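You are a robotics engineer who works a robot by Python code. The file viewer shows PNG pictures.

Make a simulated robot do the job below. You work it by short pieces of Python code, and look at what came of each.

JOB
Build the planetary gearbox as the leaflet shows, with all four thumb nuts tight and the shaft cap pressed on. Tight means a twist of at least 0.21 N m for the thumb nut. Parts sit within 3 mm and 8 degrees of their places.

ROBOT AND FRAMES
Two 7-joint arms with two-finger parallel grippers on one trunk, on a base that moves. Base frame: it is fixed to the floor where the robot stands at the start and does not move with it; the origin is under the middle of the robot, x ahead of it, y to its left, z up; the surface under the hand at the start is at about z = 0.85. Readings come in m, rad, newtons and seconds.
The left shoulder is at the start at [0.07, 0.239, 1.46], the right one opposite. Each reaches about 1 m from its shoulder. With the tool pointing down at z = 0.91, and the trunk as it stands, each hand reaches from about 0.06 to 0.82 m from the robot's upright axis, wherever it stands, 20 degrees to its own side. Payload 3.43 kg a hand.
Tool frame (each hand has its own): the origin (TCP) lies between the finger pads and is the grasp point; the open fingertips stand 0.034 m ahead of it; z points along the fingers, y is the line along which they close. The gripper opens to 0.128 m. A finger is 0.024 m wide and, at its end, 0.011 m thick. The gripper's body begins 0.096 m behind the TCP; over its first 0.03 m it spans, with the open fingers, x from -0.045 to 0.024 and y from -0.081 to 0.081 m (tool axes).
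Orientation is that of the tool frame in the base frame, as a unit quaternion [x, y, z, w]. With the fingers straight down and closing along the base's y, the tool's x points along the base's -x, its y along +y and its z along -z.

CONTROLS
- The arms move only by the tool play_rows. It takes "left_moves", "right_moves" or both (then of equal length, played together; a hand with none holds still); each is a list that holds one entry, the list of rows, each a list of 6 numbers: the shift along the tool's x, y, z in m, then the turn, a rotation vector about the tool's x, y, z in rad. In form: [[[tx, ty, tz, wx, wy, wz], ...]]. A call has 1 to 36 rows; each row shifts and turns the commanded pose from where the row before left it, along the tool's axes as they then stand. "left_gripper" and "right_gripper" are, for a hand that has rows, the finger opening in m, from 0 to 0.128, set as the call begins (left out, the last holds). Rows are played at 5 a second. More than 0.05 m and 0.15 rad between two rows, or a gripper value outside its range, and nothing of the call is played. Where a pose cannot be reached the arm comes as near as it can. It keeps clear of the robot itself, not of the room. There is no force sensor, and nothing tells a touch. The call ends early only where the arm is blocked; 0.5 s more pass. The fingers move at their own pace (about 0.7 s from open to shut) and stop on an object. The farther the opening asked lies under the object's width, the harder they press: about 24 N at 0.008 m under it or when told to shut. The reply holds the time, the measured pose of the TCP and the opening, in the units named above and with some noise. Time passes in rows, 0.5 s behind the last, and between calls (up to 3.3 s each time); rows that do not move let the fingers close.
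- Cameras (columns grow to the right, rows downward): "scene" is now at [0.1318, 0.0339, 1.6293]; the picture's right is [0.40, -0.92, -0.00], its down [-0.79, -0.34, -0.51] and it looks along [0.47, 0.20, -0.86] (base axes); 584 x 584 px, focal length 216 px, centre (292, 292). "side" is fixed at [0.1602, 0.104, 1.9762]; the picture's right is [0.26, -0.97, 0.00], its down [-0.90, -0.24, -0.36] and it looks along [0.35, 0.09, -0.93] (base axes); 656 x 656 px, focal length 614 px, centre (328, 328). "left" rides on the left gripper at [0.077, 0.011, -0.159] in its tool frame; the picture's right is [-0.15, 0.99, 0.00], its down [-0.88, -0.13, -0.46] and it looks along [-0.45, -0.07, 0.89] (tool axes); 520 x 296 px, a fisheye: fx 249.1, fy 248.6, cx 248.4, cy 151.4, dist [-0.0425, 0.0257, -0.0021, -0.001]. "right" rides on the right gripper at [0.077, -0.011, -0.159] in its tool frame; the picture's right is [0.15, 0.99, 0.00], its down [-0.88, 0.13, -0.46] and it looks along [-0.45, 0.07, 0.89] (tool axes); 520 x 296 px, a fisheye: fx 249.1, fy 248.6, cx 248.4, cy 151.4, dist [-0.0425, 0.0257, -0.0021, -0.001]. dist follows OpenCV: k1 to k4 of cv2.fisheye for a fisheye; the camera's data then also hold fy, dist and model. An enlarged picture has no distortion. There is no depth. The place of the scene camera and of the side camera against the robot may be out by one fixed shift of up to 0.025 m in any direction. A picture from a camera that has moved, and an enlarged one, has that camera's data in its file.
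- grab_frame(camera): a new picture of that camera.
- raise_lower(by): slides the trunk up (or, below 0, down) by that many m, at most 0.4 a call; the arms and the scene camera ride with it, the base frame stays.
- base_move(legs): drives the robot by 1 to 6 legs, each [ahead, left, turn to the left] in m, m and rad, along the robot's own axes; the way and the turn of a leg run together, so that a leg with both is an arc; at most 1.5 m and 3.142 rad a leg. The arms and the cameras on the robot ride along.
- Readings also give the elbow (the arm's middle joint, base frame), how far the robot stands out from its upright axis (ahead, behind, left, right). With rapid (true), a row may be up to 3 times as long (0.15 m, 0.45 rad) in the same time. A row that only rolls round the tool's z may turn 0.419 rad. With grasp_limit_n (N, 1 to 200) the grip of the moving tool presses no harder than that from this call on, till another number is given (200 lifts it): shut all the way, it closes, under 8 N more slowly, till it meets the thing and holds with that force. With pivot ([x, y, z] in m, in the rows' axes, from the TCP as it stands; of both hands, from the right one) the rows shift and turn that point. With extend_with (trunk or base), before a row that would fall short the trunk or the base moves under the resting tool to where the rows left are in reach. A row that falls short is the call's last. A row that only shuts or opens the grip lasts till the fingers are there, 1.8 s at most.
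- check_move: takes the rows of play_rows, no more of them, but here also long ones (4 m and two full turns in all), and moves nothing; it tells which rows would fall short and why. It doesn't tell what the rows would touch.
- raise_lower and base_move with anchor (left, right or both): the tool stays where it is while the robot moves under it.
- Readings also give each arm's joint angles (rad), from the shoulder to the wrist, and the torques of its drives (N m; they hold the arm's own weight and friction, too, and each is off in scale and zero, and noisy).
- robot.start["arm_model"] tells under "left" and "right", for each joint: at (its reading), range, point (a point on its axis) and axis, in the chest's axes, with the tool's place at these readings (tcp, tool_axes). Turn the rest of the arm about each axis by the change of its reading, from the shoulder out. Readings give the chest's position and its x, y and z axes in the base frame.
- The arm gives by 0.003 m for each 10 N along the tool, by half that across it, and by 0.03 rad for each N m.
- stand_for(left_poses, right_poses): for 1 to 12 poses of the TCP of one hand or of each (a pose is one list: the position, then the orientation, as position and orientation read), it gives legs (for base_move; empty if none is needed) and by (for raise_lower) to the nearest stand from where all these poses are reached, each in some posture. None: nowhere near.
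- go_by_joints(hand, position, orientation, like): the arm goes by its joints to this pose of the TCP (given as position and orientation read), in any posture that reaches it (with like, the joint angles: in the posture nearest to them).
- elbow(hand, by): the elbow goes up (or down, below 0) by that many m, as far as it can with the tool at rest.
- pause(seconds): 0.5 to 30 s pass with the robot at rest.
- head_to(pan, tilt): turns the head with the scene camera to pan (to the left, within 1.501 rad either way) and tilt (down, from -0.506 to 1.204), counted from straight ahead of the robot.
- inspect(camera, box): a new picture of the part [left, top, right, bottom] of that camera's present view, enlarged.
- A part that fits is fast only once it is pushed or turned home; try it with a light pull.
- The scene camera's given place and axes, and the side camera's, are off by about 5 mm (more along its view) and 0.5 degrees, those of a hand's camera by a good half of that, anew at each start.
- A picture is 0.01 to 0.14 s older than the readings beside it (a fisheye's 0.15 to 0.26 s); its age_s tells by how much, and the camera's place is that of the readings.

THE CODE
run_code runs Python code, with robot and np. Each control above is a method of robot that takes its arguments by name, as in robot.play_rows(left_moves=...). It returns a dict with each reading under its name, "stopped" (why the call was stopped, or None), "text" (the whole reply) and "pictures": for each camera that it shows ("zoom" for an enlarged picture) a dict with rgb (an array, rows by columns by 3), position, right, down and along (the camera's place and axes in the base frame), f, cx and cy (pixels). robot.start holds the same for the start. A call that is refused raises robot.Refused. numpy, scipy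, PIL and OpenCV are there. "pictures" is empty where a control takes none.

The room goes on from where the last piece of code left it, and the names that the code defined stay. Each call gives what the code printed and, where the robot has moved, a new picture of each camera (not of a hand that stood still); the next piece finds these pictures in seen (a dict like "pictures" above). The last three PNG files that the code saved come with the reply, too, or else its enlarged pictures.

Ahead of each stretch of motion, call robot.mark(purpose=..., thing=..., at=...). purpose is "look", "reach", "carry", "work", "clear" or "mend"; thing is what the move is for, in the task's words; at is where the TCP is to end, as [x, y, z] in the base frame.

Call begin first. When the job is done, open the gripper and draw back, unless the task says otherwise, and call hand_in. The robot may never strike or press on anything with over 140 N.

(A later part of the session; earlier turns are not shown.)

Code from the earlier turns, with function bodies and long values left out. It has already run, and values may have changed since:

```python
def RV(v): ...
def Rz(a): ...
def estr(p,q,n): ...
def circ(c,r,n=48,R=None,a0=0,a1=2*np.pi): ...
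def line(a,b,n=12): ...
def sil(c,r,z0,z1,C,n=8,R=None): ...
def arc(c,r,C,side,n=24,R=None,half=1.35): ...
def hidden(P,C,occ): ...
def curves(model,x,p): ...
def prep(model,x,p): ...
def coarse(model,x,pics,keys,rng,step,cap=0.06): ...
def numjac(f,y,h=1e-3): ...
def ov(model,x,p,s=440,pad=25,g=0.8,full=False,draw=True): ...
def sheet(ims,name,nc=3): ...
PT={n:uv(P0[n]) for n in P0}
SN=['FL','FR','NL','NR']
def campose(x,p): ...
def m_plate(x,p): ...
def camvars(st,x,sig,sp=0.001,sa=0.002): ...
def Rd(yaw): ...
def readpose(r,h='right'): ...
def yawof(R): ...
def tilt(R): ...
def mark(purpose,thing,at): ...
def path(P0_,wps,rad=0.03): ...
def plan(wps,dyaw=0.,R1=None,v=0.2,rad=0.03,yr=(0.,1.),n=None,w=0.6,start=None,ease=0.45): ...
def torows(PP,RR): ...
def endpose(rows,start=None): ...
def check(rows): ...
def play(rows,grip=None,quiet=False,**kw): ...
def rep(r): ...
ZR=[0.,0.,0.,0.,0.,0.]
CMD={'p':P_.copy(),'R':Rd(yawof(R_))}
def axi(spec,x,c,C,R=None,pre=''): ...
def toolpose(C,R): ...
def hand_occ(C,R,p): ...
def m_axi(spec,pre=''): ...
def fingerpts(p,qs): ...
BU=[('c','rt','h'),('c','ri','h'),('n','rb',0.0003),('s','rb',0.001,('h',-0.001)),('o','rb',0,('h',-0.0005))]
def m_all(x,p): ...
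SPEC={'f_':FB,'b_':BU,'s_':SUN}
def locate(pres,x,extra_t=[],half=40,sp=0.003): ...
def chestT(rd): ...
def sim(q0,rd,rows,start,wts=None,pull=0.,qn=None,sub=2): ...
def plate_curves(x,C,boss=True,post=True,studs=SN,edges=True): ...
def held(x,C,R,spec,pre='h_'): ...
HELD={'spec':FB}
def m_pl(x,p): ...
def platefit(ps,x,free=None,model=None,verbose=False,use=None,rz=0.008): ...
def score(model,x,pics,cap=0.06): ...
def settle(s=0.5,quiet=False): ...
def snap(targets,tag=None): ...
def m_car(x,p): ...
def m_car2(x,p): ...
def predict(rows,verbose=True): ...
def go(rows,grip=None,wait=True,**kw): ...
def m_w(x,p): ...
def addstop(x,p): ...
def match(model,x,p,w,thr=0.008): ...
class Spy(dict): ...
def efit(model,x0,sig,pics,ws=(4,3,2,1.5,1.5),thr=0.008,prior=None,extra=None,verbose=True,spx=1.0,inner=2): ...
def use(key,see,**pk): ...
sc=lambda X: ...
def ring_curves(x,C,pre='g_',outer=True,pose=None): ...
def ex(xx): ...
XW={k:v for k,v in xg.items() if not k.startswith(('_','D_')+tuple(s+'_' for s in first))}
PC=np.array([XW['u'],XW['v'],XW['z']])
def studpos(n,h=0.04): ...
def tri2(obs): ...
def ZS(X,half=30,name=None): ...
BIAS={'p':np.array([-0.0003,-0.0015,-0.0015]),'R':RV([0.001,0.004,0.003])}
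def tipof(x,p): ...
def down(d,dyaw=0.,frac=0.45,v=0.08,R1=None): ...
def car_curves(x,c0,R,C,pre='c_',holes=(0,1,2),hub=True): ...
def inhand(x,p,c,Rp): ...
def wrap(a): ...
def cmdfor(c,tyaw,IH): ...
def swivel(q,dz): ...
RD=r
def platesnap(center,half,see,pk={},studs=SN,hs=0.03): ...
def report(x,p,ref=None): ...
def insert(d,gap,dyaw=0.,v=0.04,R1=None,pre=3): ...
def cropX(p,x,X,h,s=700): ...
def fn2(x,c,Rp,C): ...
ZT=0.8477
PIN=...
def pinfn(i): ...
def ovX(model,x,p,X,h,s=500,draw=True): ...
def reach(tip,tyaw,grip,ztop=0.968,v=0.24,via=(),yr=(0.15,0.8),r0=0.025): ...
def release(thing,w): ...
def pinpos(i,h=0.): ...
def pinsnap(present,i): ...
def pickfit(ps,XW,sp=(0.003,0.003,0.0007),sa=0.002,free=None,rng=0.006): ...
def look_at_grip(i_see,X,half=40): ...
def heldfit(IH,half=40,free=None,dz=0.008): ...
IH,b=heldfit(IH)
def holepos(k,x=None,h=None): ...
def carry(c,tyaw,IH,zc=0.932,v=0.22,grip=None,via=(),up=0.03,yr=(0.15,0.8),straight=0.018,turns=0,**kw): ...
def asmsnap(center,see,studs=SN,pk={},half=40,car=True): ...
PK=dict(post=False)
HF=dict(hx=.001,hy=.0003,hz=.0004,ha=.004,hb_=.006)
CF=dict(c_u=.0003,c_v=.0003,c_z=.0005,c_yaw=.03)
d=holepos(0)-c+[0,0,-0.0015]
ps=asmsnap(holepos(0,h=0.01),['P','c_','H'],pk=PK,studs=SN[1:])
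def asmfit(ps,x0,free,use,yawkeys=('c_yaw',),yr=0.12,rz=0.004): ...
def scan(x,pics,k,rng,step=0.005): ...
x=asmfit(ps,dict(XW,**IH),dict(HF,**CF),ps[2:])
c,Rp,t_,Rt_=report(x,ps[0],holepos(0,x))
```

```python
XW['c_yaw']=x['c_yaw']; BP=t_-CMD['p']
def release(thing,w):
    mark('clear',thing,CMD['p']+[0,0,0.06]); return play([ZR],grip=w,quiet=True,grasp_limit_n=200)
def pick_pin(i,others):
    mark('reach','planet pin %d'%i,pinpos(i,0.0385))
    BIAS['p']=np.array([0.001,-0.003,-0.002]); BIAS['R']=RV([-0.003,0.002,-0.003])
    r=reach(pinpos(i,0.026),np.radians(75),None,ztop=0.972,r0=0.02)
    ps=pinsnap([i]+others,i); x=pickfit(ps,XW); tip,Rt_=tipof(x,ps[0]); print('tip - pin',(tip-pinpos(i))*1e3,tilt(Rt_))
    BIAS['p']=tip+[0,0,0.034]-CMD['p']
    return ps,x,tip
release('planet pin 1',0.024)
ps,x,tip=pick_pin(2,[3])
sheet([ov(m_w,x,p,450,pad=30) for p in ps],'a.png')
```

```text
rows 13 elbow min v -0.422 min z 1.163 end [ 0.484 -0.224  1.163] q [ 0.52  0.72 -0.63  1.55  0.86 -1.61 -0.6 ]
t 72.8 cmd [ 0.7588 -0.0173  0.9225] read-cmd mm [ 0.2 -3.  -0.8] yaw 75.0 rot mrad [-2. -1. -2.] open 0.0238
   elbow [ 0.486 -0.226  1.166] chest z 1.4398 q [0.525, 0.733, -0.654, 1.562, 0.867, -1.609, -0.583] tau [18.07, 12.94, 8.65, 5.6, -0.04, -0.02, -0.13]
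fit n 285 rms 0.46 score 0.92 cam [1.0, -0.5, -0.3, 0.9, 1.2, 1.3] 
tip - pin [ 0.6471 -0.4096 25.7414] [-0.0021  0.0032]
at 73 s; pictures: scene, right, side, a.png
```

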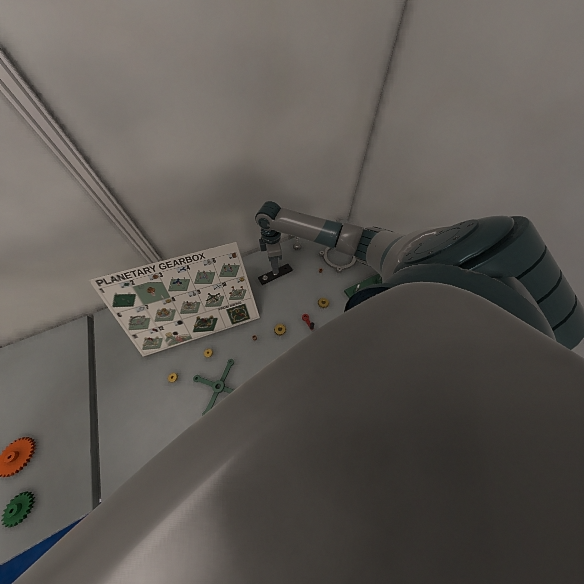

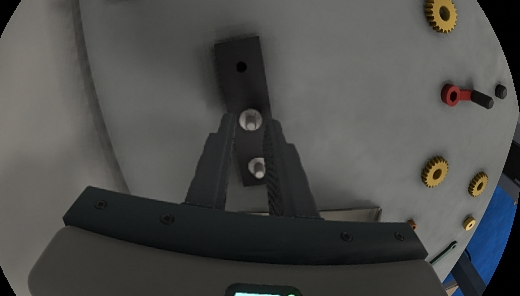

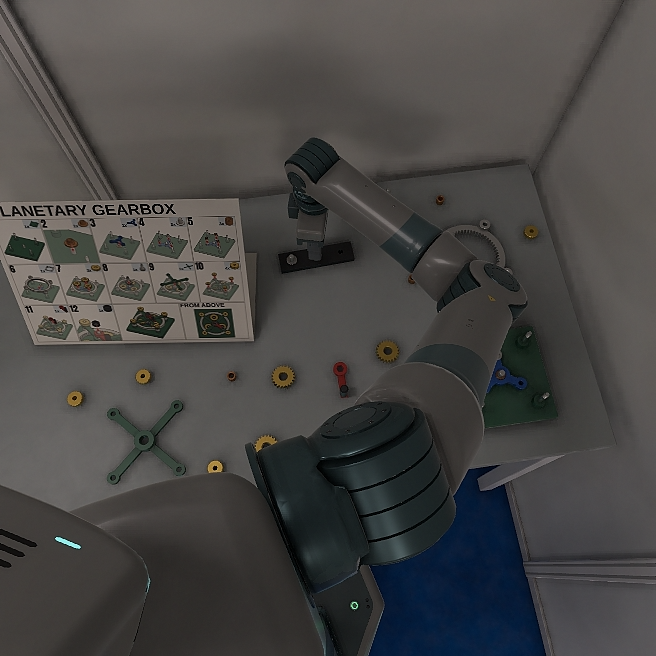

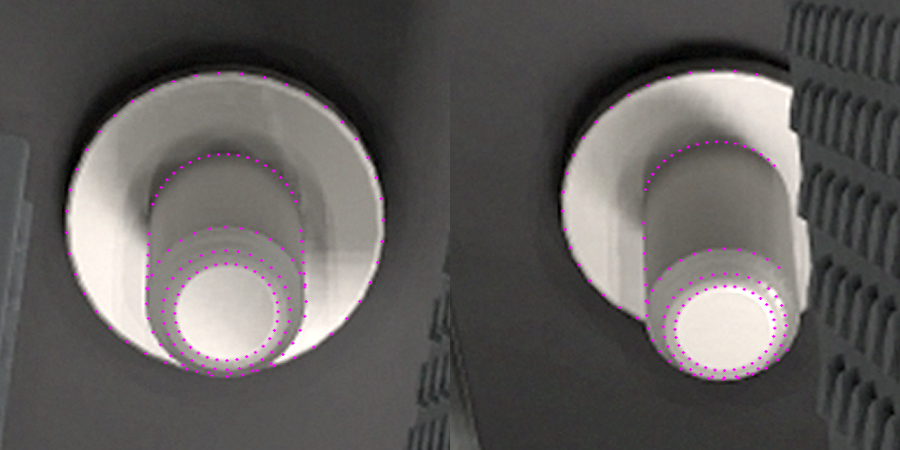

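```python
def grab(see,base,h,tip,fn,tol=0.0025,force=7,hv=0.008,dyaw=0.,pyaw=None,half=40):
    r=go(down(base+[0,0,h]-tip,dyaw))
    ps,x,tip,Rt=look_at_grip(see,base+[0,0,hv],half); e=tip-base; print('tip - part',e*1e3); a=ov(m_w,x,ps[0],520,full=True); sheet([a],'a.png')
    assert np.linalg.norm(e[:2])<tol and score(m_w,x,ps)>0.75, 'part not where expected'
    BIAS['p']=tip+[0,0,0.034]-CMD['p']
    r=play([ZR],grip=0.0,grasp_limit_n=force)
    HELD['fn']=fn; IH=inhand(x,ps[0],base,Rz(yawof(Rt) if pyaw is None else pyaw)); print({k:round(v*1e3,2) for k,v in IH.items()})
    return IH,a
pinheld=lambda x,c,Rp,C: axi(PIN,x,c,C,Rp,'p_')
IH,a=grab('p2_',pinpos(2),0.0042,tip,pinheld); IH['hy']=0.
IH,b=heldfit(IH)
assert 0.007<RD['right_opening']<0.011
def place_pin_hover(k,IH):
    BIAS['p']=np.array([0.002,-0.0028,-0.003])
    r=carry(holepos(k,h=0.015),np.radians(75),IH,zc=0.938)
    ps=asmsnap(holepos(k,h=0.022),['P','c_','H'],pk=PK)
    x=asmfit(ps,dict(XW,**IH),dict(HF,**CF),ps[2:]); c,Rp,t_,Rt_=report(x,ps[0],holepos(k,x))
    BIAS['p']=t_-CMD['p']; BIAS['R']=Rt_@CMD['R'].T
    return ps,x,c
# seated pins as part of the carrier model
ONC={'pins':[0],'bush':[]}
def carrier_asm(x,C):
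    cs,occ=car_curves(x,np.array([x['c_u'],x['c_v'],x['c_z']]),Rz(x['c_yaw']),C,holes=[k for k in range(3) if k not in ONC['pins']])
    occ.append(('cyl',PC,0.006,0,0.025))
    for k in ONC['pins']:
        a,b=axi(PIN,x,holepos(k,x)+[0,0,x.get('pz%d'%k,0)],C,None,'p_'); cs+=a;occ+=b
    for k in ONC['bush']:
        a,b=axi(BU,x,holepos(k,x)+[0,0,0.002+x.get('bz%d'%k,0)],C,None,'b_'); cs+=a;occ+=b
    return cs,occ
SPEC['A']=carrier_asm
def asmsnap(center,see,studs=SN,pk={},half=40,car=True):
    see=['A' if s=='c_' else s for s in see]
    ps=snap([(center,half)]+([(PC+[0,0,0.016],68)] if car else [])+[(studpos(n,0.03),42) for n in studs])
    for p in ps: p['see']=list(see); p['pk']=pk
    return ps
mark('carry','planet pin 2',holepos(1)+[0,0,0.038])
ps,x,c=place_pin_hover(1,IH)
sheet([b]+[ov(m_w,x,p,520,full=True) for p in ps[:2]],'a.png')
```

```text
rows 3 elbow min v -0.226 min z 1.159 end [ 0.482 -0.222  1.159] q [ 0.51  0.72 -0.66  1.52  0.85 -1.57 -0.6 ]
t 74.3 cmd [ 0.7582 -0.0169  0.9009] read-cmd mm [ 0.9 -2.8 -1.4] yaw 75.0 rot mrad [-2. -1. -2.] open 0.0238
   elbow [ 0.484 -0.22   1.159] chest z 1.4397 q [0.511, 0.716, -0.665, 1.522, 0.848, -1.567, -0.599] tau [17.55, 12.69, 8.41, 5.66, -0.02, -0.13, -0.07]
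fit n 158 rms 0.44 score 0.95 cam [-0.2, 0.4, -0.4, 0.4, -0.0, 0.0] 
tip - part [-0.2535  0.3395  3.8214]
t 75.9 cmd [ 0.7582 -0.0169  0.9009] read-cmd mm [ 0.7 -2.8 -1.3] yaw 75.0 rot mrad [-4.  3. -2.] open 0.0092
   elbow [ 0.484 -0.22   1.159] chest z 1.4397 q [0.511, 0.716, -0.667, 1.52, 0.85, -1.569, -0.599] tau [17.84, 12.9, 8.56, 6.02, -0.09, -0.01, -0.05]
{'hx': np.float64(0.25), 'hy': np.float64(-0.34), 'hz': np.float64(37.82), 'ha': np.float64(1.24), 'hb_': np.float64(-3.02), 'hyaw': np.float64(0.0)}
n 70 rms 0.42 hx=-0.12(0.18) hy=-0.00(0.08) hz=37.85(0.45) ha=3.69(4.06) hb_=-10.80(4.10)
score 0.73
rows 14 elbow min v -0.421 min z 1.162 end [ 0.382 -0.414  1.48 ] q [-0.4   1.75 -0.86  2.13  0.69 -0.48  0.02]
t 79.8 cmd [ 0.4389 -0.2848  0.9347] read-cmd mm [ 0.8 -3.6 -2.8] yaw 75.0 rot mrad [-3.  1. -2.] open 0.0092
   elbow [ 0.378 -0.413  1.476] chest z 1.4397 q [-0.375, 1.74, -0.871, 2.126, 0.71, -0.497, -0.009] tau [5.13, 22.89, 3.57, 2.64, -0.07, -0.09, -0.05]
fit n 544 rms 0.50 scores [0.912, 0.912, 0.715] cam [-0.5, -0.7, -0.3, 0.6, -1.0, 1.6] 
  all: n 1322 rms 0.46 score 0.93 hx=-0.09 hy=-0.08 hz=37.80 ha=2.79 hb_=-6.18 c_u=458.56 c_v=-322.23 c_z=869.86 c_yaw=-26.07
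s44 tool yaw 74.92 tilt [-3.1  0.9] | part - ref mm [ 0.59 -0.31 14.92] part axis [-3.5 -2.2] part yaw 74.92 | tcp-cmd [ 1.6 -3.4 -3.3]
at 80 s; pictures: scene, right, side, a.png
```

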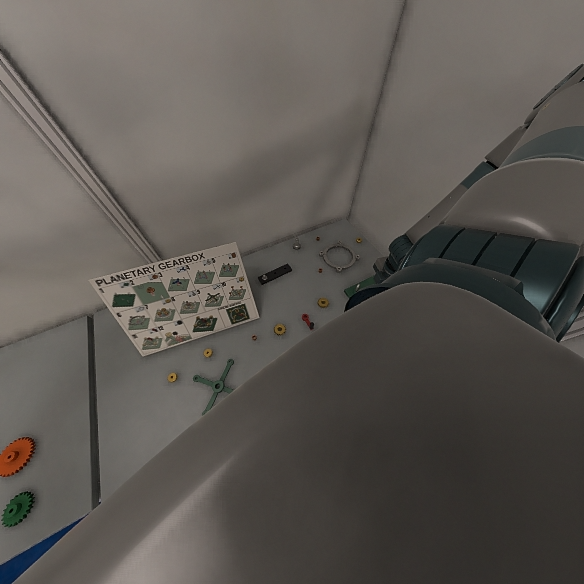

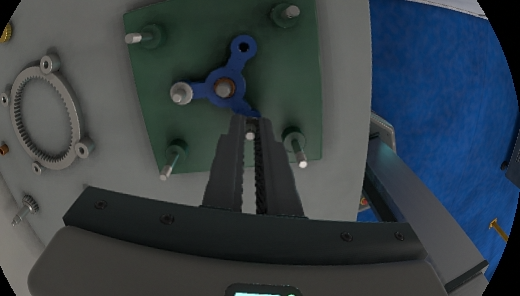

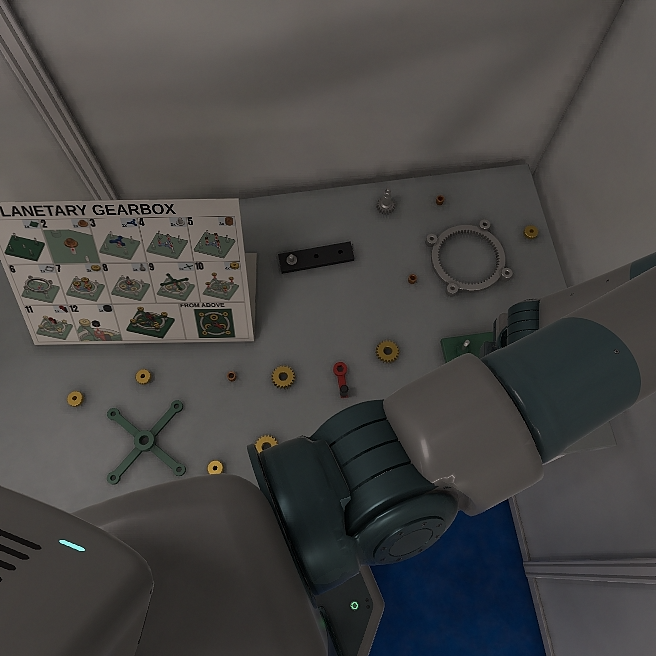

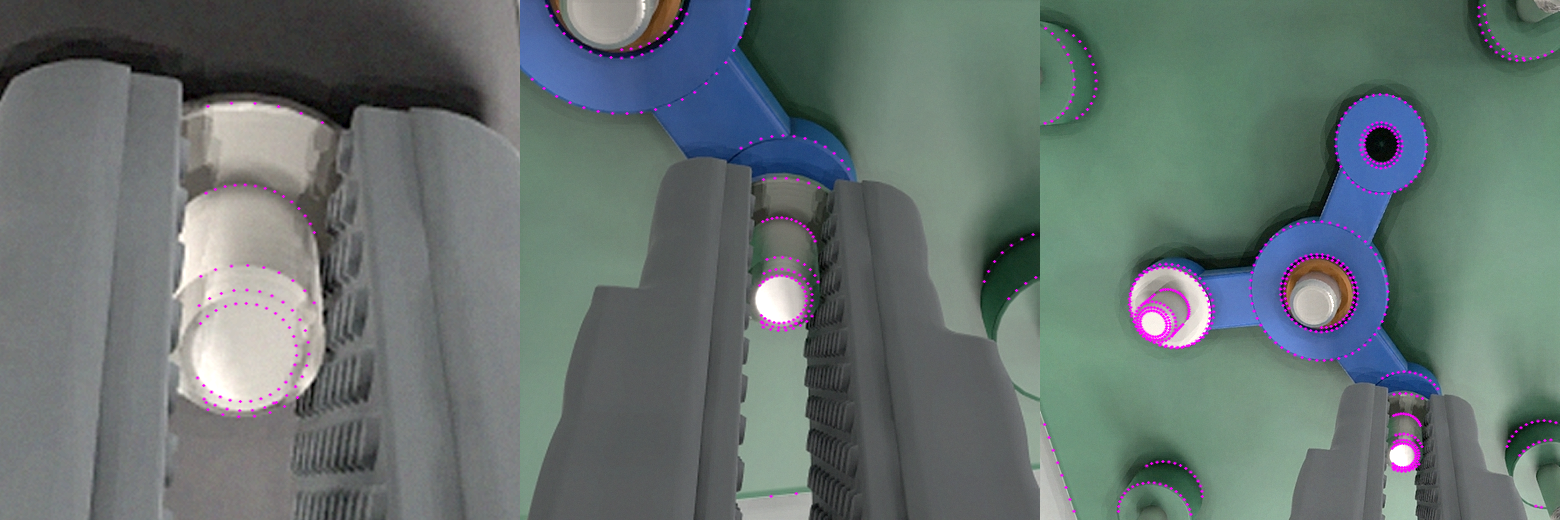

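```python
def pin_in(k,x,c,IH):
    XW.update({a:x[a] for a in CF}); IH.update({a:x[a] for a in HF})
    d=holepos(k)-c+[0,0,-0.001]
    r=go(insert(d,0.004,v=0.02,pre=2))
    ps=asmsnap(holepos(k,h=0.01),['P','c_','H'],pk=PK)
    x=asmfit(ps,dict(XW,**IH),dict(HF,**CF),ps[2:]); c,Rp,t_,Rt_=report(x,ps[0],holepos(k,x))
    sheet([ov(m_w,x,p,600,full=True) for p in ps[:2]],'a.png'); return ps,x,c
ps,x,c=pin_in(1,x,c,IH)
```

```text
rows 5 elbow min v -0.420 min z 1.457 end [ 0.372 -0.42   1.457] q [-0.38  1.69 -0.86  2.09  0.71 -0.52 -0.04]
t 81.8 cmd [ 0.4383 -0.2845  0.9188] read-cmd mm [ 0.6 -2.3 -2.5] yaw 75.0 rot mrad [-4.  3. -2.] open 0.0092
   elbow [ 0.374 -0.418  1.458] chest z 1.4397 q [-0.382, 1.696, -0.855, 2.098, 0.712, -0.517, -0.033] tau [4.62, 21.65, 3.68, 2.74, -0.1, 0.02, -0.04]
fit n 517 rms 0.45 scores [0.912, 0.912, 0.673] cam [0.0, 0.4, 1.0, -0.9, 0.7, 0.3] 
  all: n 1222 rms 0.47 score 0.92 hx=-0.09 hy=-0.04 hz=37.81 ha=2.07 hb_=-3.14 c_u=458.49 c_v=-322.04 c_z=869.96 c_yaw=-23.52
s46 tool yaw 74.93 tilt [-4.1  1.6] | part - ref mm [-0.04  0.1  -0.15] part axis [-1.2  1.6] part yaw 74.93 | tcp-cmd [ 1.4 -3.1 -2.3]
at 82 s; pictures: scene, right, side, a.png
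```

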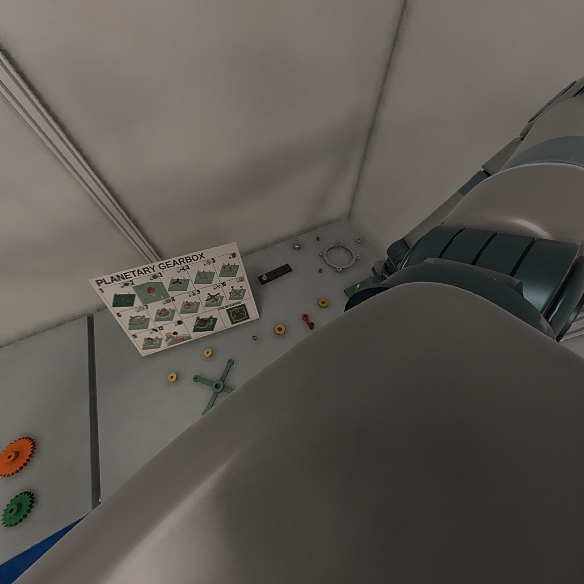

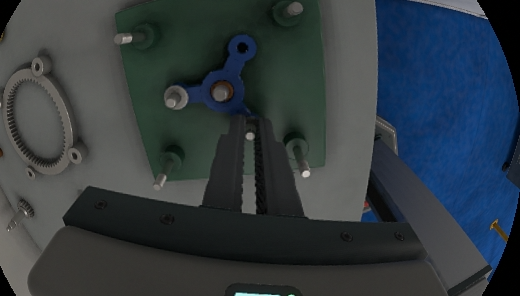

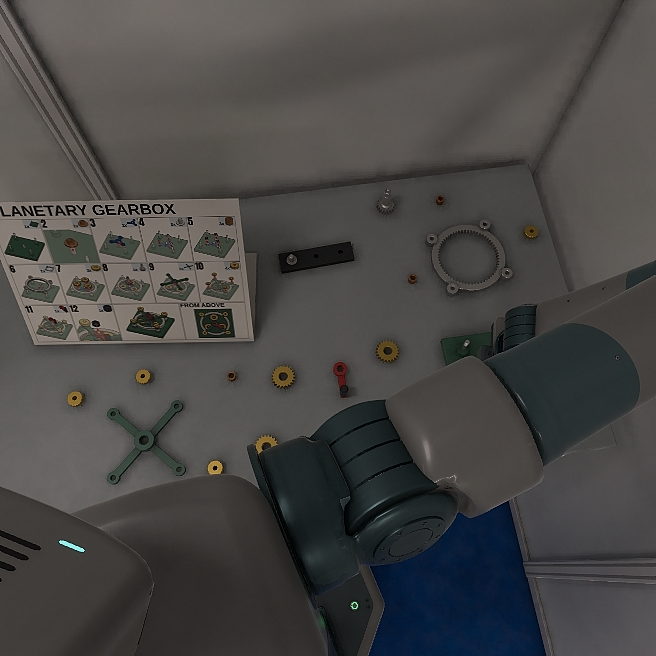

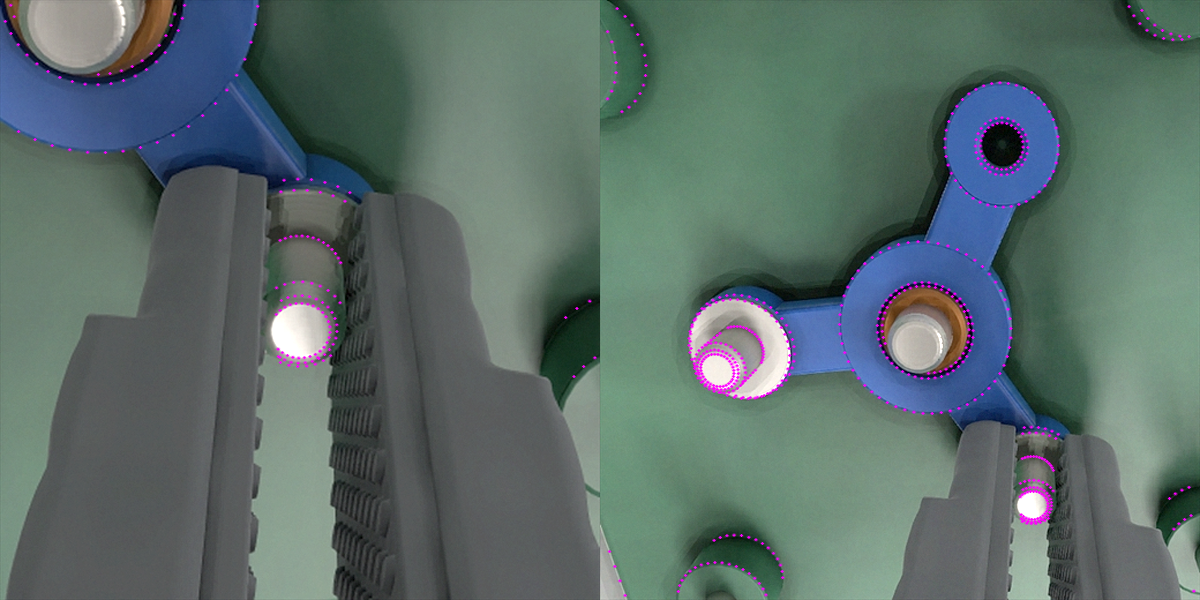

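```python
XW['c_yaw']=x['c_yaw']; ONC['pins']=[0,1]
release('planet pin 2',0.024)
ps,x,tip=pick_pin(3,[])
sheet([ov(m_w,x,p,450,pad=30) for p in ps],'a.png')
```

```text
rows 14 elbow min v -0.423 min z 1.149 end [ 0.495 -0.192  1.149] q [ 0.55  0.64 -0.67  1.56  0.82 -1.65 -0.53]
t 86.4 cmd [0.756  0.0326 0.9225] read-cmd mm [ 0.6 -4.1 -1.5] yaw 75.0 rot mrad [ 1. -2. -1.] open 0.0244
   elbow [ 0.496 -0.196  1.154] chest z 1.4401 q [0.555, 0.654, -0.686, 1.571, 0.826, -1.646, -0.518] tau [18.71, 11.22, 8.24, 5.69, -0.02, -0.1, -0.09]
fit n 156 rms 0.45 score 0.89 cam [0.5, -0.4, -0.8, 0.3, 0.1, -0.0] 
tip - pin [ 0.4249 -0.4254 25.2491] [-0.0027  0.0021]
at 86 s; pictures: scene, right, side, a.png
```

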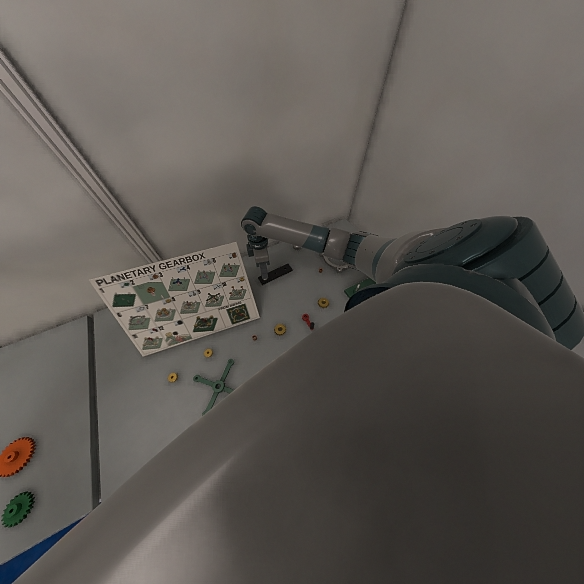

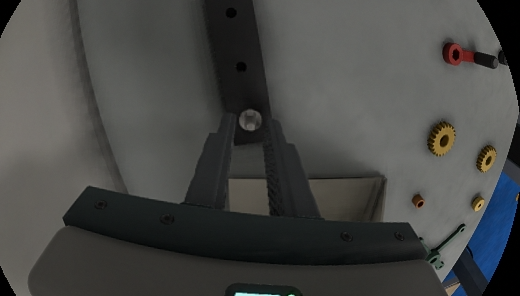

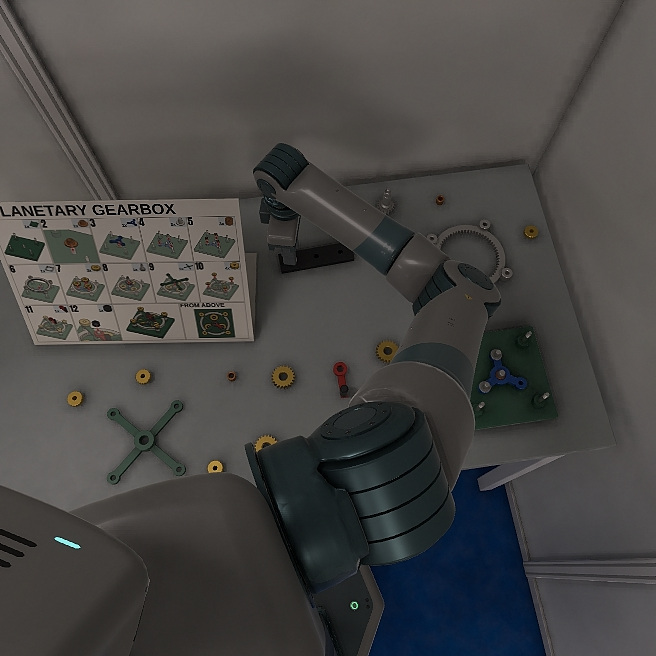

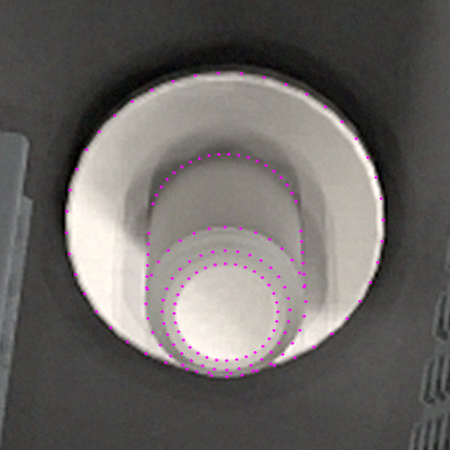

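```python
IH,a=grab('p3_',pinpos(3),0.0045,tip,pinheld); IH['hy']=0.
IH,b=heldfit(IH,free=dict(hx=.002,hy=.002,hz=.0006,ha=.003,hb_=.004))
assert 0.007<RD['right_opening']<0.011
mark('carry','planet pin 3',holepos(2)+[0,0,0.038])
ps,x,c=place_pin_hover(2,IH)
sheet([b]+[ov(m_w,x,p,520,full=True) for p in ps[:2]],'a.png')
```

```text
rows 3 elbow min v -0.195 min z 1.148 end [ 0.493 -0.192  1.148] q [ 0.54  0.64 -0.7   1.53  0.81 -1.6  -0.53]
t 87.9 cmd [0.7556 0.0331 0.9017] read-cmd mm [ 0.  -2.9 -2.9] yaw 75.0 rot mrad [ 3. -1. -1.] open 0.0244
   elbow [ 0.498 -0.19   1.152] chest z 1.4401 q [0.543, 0.639, -0.698, 1.527, 0.806, -1.604, -0.534] tau [18.58, 10.89, 8.17, 6.33, -0.08, -0.15, -0.05]
fit n 157 rms 0.46 score 0.91 cam [0.5, 0.7, -0.5, 0.3, 0.0, -0.0] 
tip - part [0.405  0.6308 3.9937]
t 89.4 cmd [0.7556 0.0331 0.9017] read-cmd mm [ 0.1 -3.2 -2. ] yaw 75.0 rot mrad [-1.  2. -1.] open 0.0091
   elbow [ 0.498 -0.19   1.152] chest z 1.4401 q [0.543, 0.639, -0.7, 1.527, 0.808, -1.607, -0.534] tau [18.94, 10.65, 8.34, 6.26, -0.04, -0.16, -0.03]
{'hx': np.float64(0.7), 'hy': np.float64(0.22), 'hz': np.float64(38.0), 'ha': np.float64(1.26), 'hb_': np.float64(-3.17), 'hyaw': np.float64(0.0)}
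n 62 rms 0.42 hx=0.31(0.17) hy=-0.10(0.07) hz=38.02(0.44) ha=-0.03(2.77) hb_=-3.71(2.99)
score 0.73
rows 16 elbow min v -0.419 min z 1.151 end [ 0.383 -0.412  1.501] q [-0.36  1.8  -1.    1.98  0.81 -0.27 -0.15]
t 93.8 cmd [ 0.4363 -0.3523  0.9348] read-cmd mm [ 1.4 -1.7 -2.6] yaw 75.0 rot mrad [-1.  2. -1.] open 0.0091
   elbow [ 0.377 -0.412  1.502] chest z 1.4392 q [-0.332, 1.792, -1.009, 1.979, 0.853, -0.291, -0.188] tau [4.71, 24.3, 2.79, 1.31, -0.03, -0.15, -0.08]
fit n 361 rms 0.46 scores [0.93, 0.93, 0.922] cam [0.6, -0.6, -0.6, 2.6, -1.1, 1.4] 
  all: n 895 rms 0.47 score 0.93 hx=0.31 hy=-0.05 hz=38.02 ha=-2.02 hb_=1.45 c_u=458.50 c_v=-322.11 c_z=869.86 c_yaw=-23.73
s54 tool yaw 74.91 tilt [-0.7  0.8] | part - ref mm [ 0.77 -0.24 14.61] part axis [3.2 1.5] part yaw 74.91 | tcp-cmd [ 2.7 -3.  -3.4]
at 94 s; pictures: scene, right, side, a.png
```

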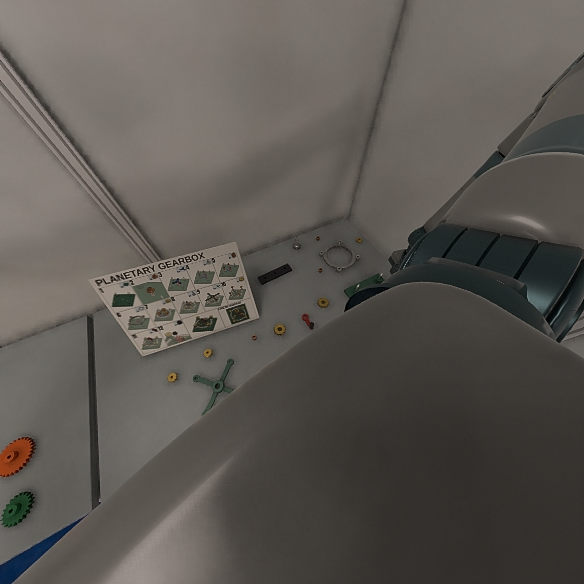

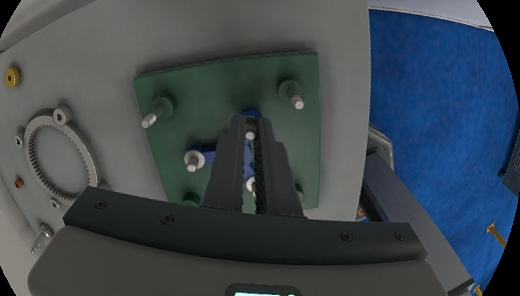

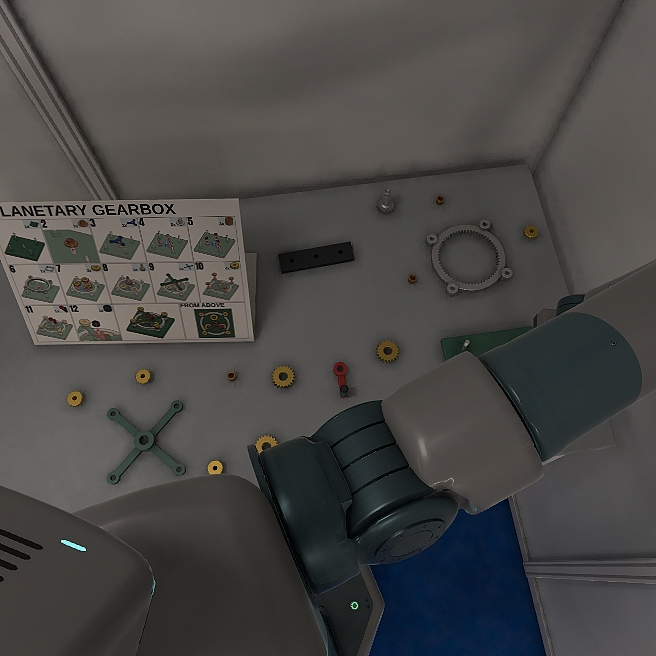

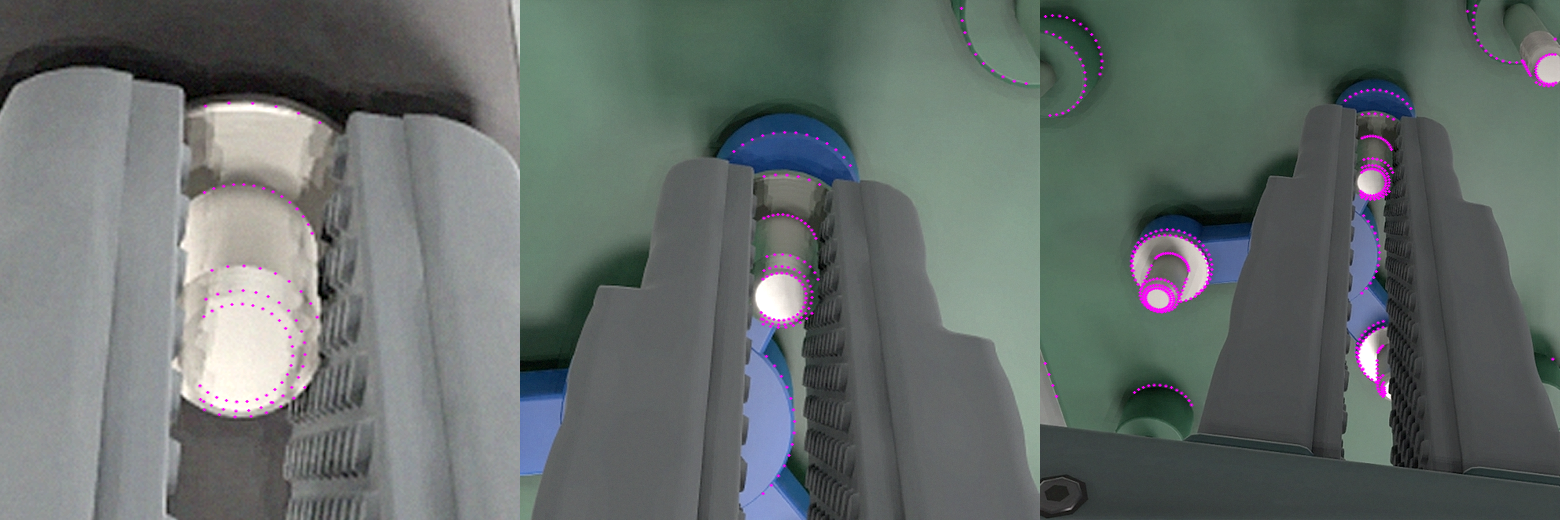

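```python
ps,x,c=pin_in(2,x,c,IH)
```

```text
rows 5 elbow min v -0.418 min z 1.479 end [ 0.374 -0.418  1.479] q [-0.34  1.75 -0.99  1.95  0.85 -0.31 -0.21]
t 95.6 cmd [ 0.4356 -0.3521  0.9191] read-cmd mm [ 3.  -2.6 -2. ] yaw 75.0 rot mrad [ 2.  1. -1.] open 0.0091
   elbow [ 0.377 -0.417  1.483] chest z 1.4392 q [-0.339, 1.756, -1.0, 1.951, 0.846, -0.298, -0.199] tau [3.06, 24.44, 1.84, 0.51, -0.09, -0.57, -0.05]
fit n 288 rms 0.45 scores [0.913, 0.913, 0.749] cam [-1.0, -0.8, 0.9, 3.2, -1.8, 0.4] 
  all: n 788 rms 0.44 score 0.93 hx=0.30 hy=-0.05 hz=38.04 ha=-3.93 hb_=2.81 c_u=458.62 c_v=-322.29 c_z=869.74 c_yaw=-48.39
s56 tool yaw 74.93 tilt [ 2.6 -1.1] | part - ref mm [ 0.04 -0.48  0.24] part axis [ 3.4 -0.9] part yaw 74.93 | tcp-cmd [ 2.  -3.3 -2.2]
at 96 s; pictures: scene, right, side, a.png
```

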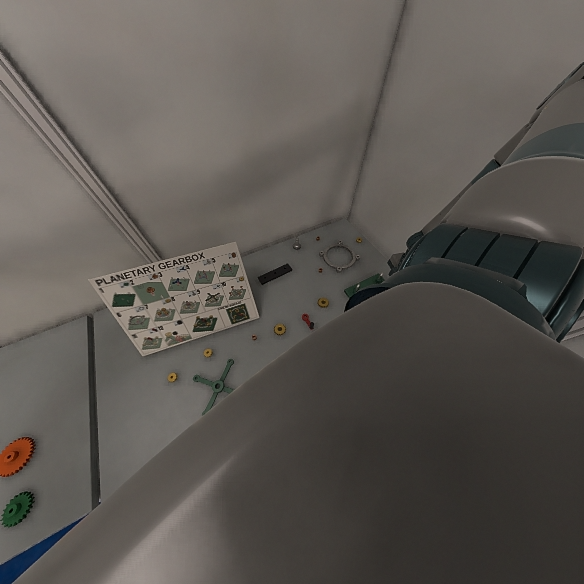

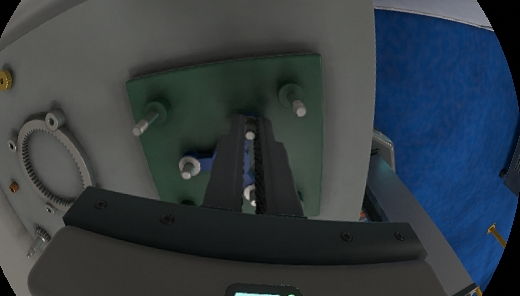

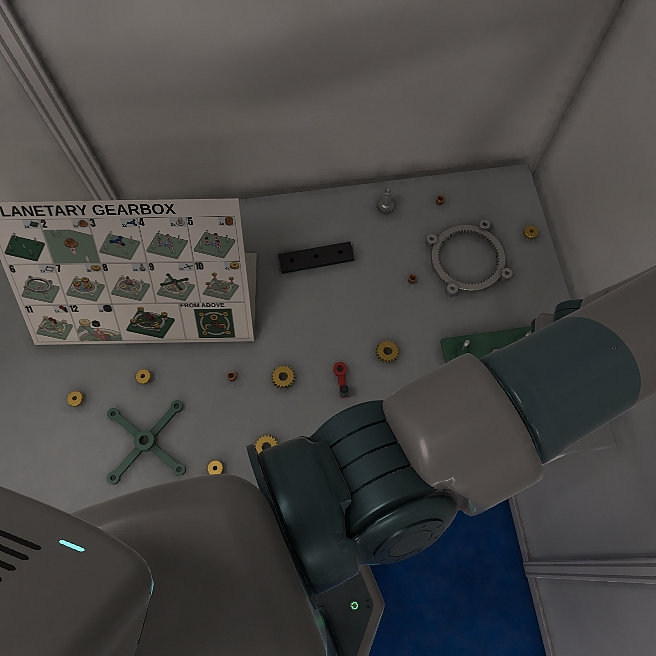

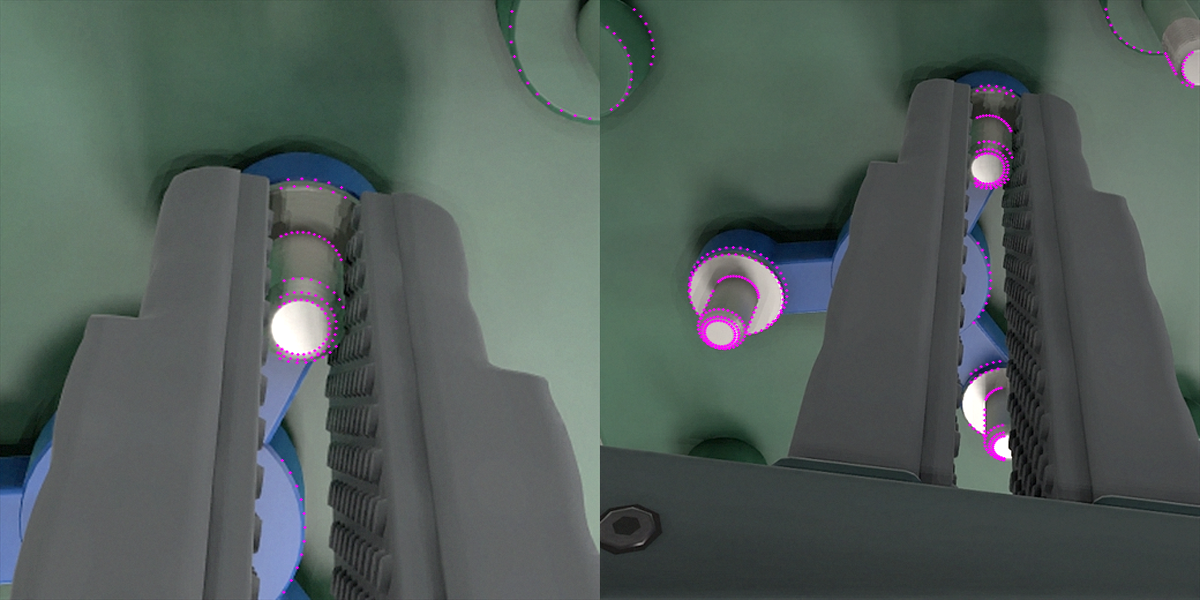

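```python
XW['c_yaw']=x['c_yaw']; ONC['pins']=[0,1,2]
BU[:]=[('c','rt','h'),('c','rb',('h',-0.0005)),('c','ri',('h',-0.0005),32),('c',('ri',0.0005),'h',32),('n','rb',0.0005),('s','rb',0.001,('h',-0.001)),('o','rb',0,('h',-0.001))]
XW.update(b_rt=0.0075,b_rb=0.008,b_ri=0.00515,b_h=0.014)
def gopick(thing,base,spec_key,tyaw,grip,htop,hg,bias=(0.001,-0.003,-0.002),ztop=0.972,half=40,free=None,**kw):
    mark('reach',thing,base+[0,0,hg+0.034])
    BIAS['p']=np.array(bias); BIAS['R']=RV([-0.001,0.002,-0.002])
    r=reach(base+[0,0,htop+0.011],tyaw,grip,ztop=ztop,r0=0.02,**kw)
    ps=snap([(base+[0,0,htop/2],half)]); ps[0]['see']=[spec_key]
    x=pickfit(ps,XW,free=free); tip,Rt_=tipof(x,ps[0]); print('tip - part',(tip-base)*1e3)
    BIAS['p']=tip+[0,0,0.034]-CMD['p']; sheet([ov(m_w,x,ps[0],600,pad=40)],'a.png')
    return ps,x,tip
def setb(n): XW.update(b_u=PT[n][0],b_v=PT[n][1]); return np.array([PT[n][0],PT[n][1],ZT])
PT['bu1'][:2]=[XW['b_u'],XW['b_v']]
release('planet pin 3',0.028)
base=setb('bu2')
ps,x,tip=gopick('sleeve bushing 1',base,'b_',np.radians(75),None,0.014,0.003,free=dict(b_rt=.0002,b_ri=.0002,b_h=.0005))
```

```text
rows 11 elbow min v -0.415 min z 1.466 end [ 0.566 -0.271  1.523] q [-1.13  2.25  0.01  1.83  1.59 -0.32 -0.35]
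t 101.4 cmd [ 0.6825 -0.2004  0.9087] read-cmd mm [-1.4 -2.4 -0.1] yaw 75.0 rot mrad [ 4.  2. -1.] open 0.0280
   elbow [ 0.377 -0.342  1.207] chest z 1.4407 q [0.089, 1.005, -0.316, 1.669, 0.986, -1.445, -0.796] tau [10.93, 21.58, 9.36, 4.83, -0.06, -0.13, -0.1]
fit n 177 rms 0.24 score 0.98 cam [-1.3, 0.5, 0.3, 0.2, 0.3, 0.0] b_rt=7.50 b_ri=5.17 b_h=13.66
tip - part [-1.3952  0.4955 25.3141]
at 101 s; pictures: scene, right, side, a.png
```

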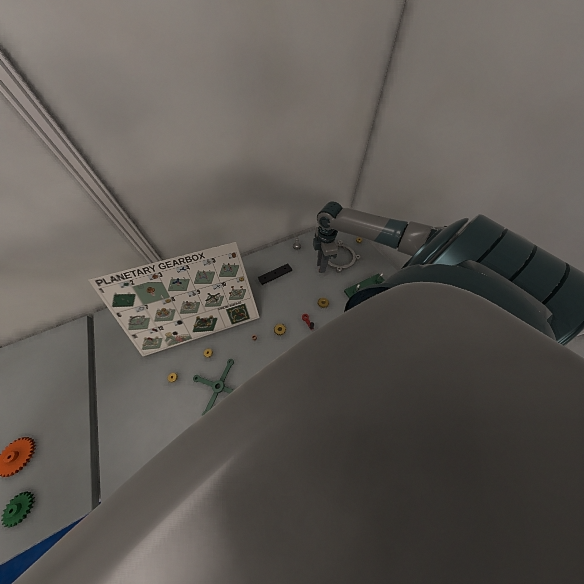

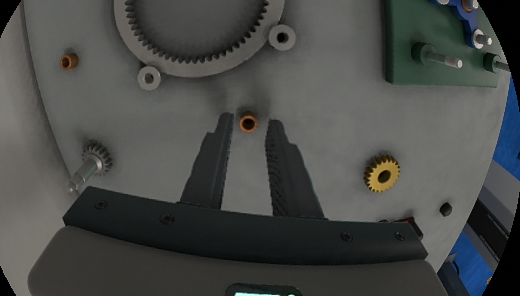

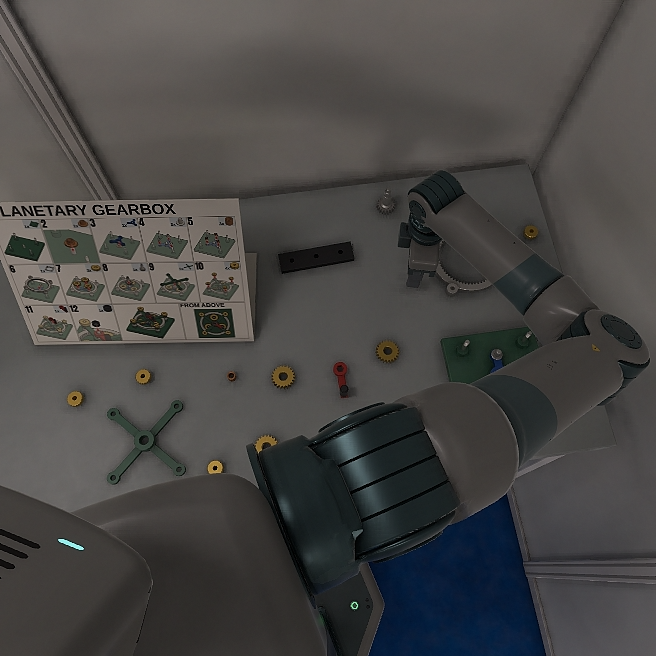

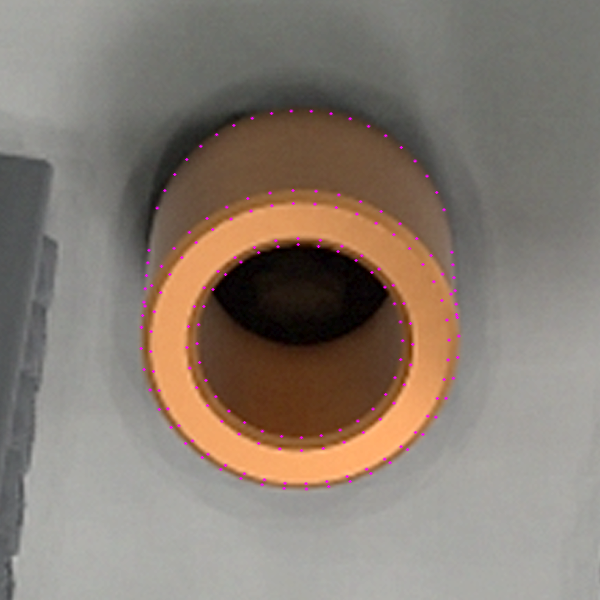

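```python
XW['b_h']=0.0138
buheld=lambda x,c,Rp,C: axi(BU,x,c,C,Rp,'b_')
def bush_grab_hover(k,base,tip,name):
    IH,a=grab('b_',base,0.003,tip,buheld,hv=0.007); IH['hy']=0.
    IH,b=heldfit(IH,free=dict(hx=.002,hy=.002,hz=.0006,ha=.003,hb_=.006))
    assert 0.013<RD['right_opening']<0.017
    mark('carry',name,holepos(k)+[0,0,0.039])
    BIAS['p']=np.array([0.002,-0.003,-0.003])
    r=carry(holepos(k,h=0.0175+0.007),np.radians(75),IH,zc=0.932)
    ps=asmsnap(holepos(k,h=0.028),['P','c_','H'],pk=PK)
    x=asmfit(ps,dict(XW,**IH),dict(HF,**CF),ps[2:]); c,Rp,t_,Rt_=report(x,ps[0],holepos(k,x,0.002))
    BIAS['p']=t_-CMD['p']; BIAS['R']=Rt_@CMD['R'].T
    sheet([b]+[ov(m_w,x,p,520,full=True) for p in ps[:2]],'a.png')
    return ps,x,c,IH
ps,x,c,IH=bush_grab_hover(0,base,tip,'sleeve bushing 1')
```

```text
rows 3 elbow min v -0.342 min z 1.195 end [ 0.375 -0.336  1.195] q [ 0.09  0.97 -0.33  1.62  0.96 -1.41 -0.82]
t 103.1 cmd [ 0.6839 -0.2009  0.8864] read-cmd mm [-0.6 -2.8 -1.1] yaw 75.0 rot mrad [ 4.  2. -1.] open 0.0280
   elbow [ 0.376 -0.332  1.197] chest z 1.4407 q [0.094, 0.976, -0.335, 1.614, 0.962, -1.408, -0.822] tau [10.58, 20.69, 9.1, 4.94, -0.07, -0.09, -0.07]
fit n 181 rms 0.26 score 1.00 cam [0.1, -0.9, -0.6, 0.2, 0.1, -0.0] 
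tip - part [-0.0301 -0.9134  2.4138]
t 104.3 cmd [ 0.6839 -0.2009  0.8864] read-cmd mm [-0.7 -2.4 -0.5] yaw 75.0 rot mrad [ 1. -2. -1.] open 0.0155
   elbow [ 0.375 -0.337  1.195] chest z 1.4407 q [0.093, 0.977, -0.337, 1.62, 0.958, -1.408, -0.819] tau [10.69, 20.68, 9.12, 4.82, -0.12, -0.02, -0.09]
{'hx': np.float64(-0.89), 'hy': np.float64(0.2), 'hz': np.float64(36.41), 'ha': np.float64(1.8), 'hb_': np.float64(-1.32), 'hyaw': np.float64(0.0)}
n 143 rms 0.31 hx=0.21(0.12) hy=-0.06(0.04) hz=35.73(0.27) ha=0.89(2.60) hb_=0.90(3.19)
score 0.98
rows 9 elbow min v -0.430 min z 1.201 end [ 0.199 -0.425  1.32 ] q [-1.02  1.1   0.51  1.98  1.09 -1.18 -0.89]
t 107.4 cmd [ 0.4955 -0.3207  0.942 ] read-cmd mm [-0.1 -2.3 -1.7] yaw 75.0 rot mrad [ 1. -2. -1.] open 0.0155
   elbow [ 0.39  -0.408  1.488] chest z 1.4382 q [-0.403, 1.775, -0.757, 1.979, 1.108, -0.442, -0.384] tau [6.33, 23.57, 4.76, 1.38, -0.09, -0.08, -0.08]
fit n 627 rms 0.53 scores [0.909, 0.909, 0.784] cam [-2.0, 0.1, 1.2, -0.7, -4.7, 1.3] 
  all: n 1784 rms 0.45 score 0.94 hx=0.18 hy=-0.12 hz=35.95 ha=1.08 hb_=0.37 c_u=458.61 c_v=-322.39 c_z=869.53 c_yaw=-45.80
s64 tool yaw 74.96 tilt [-2.3 -3. ] | part - ref mm [-1.26  0.12 23.82] part axis [-4.   2.9] part yaw 74.96 | tcp-cmd [ 0.6 -3.  -1.8]
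at 107 s; pictures: scene, right, side, a.png
```

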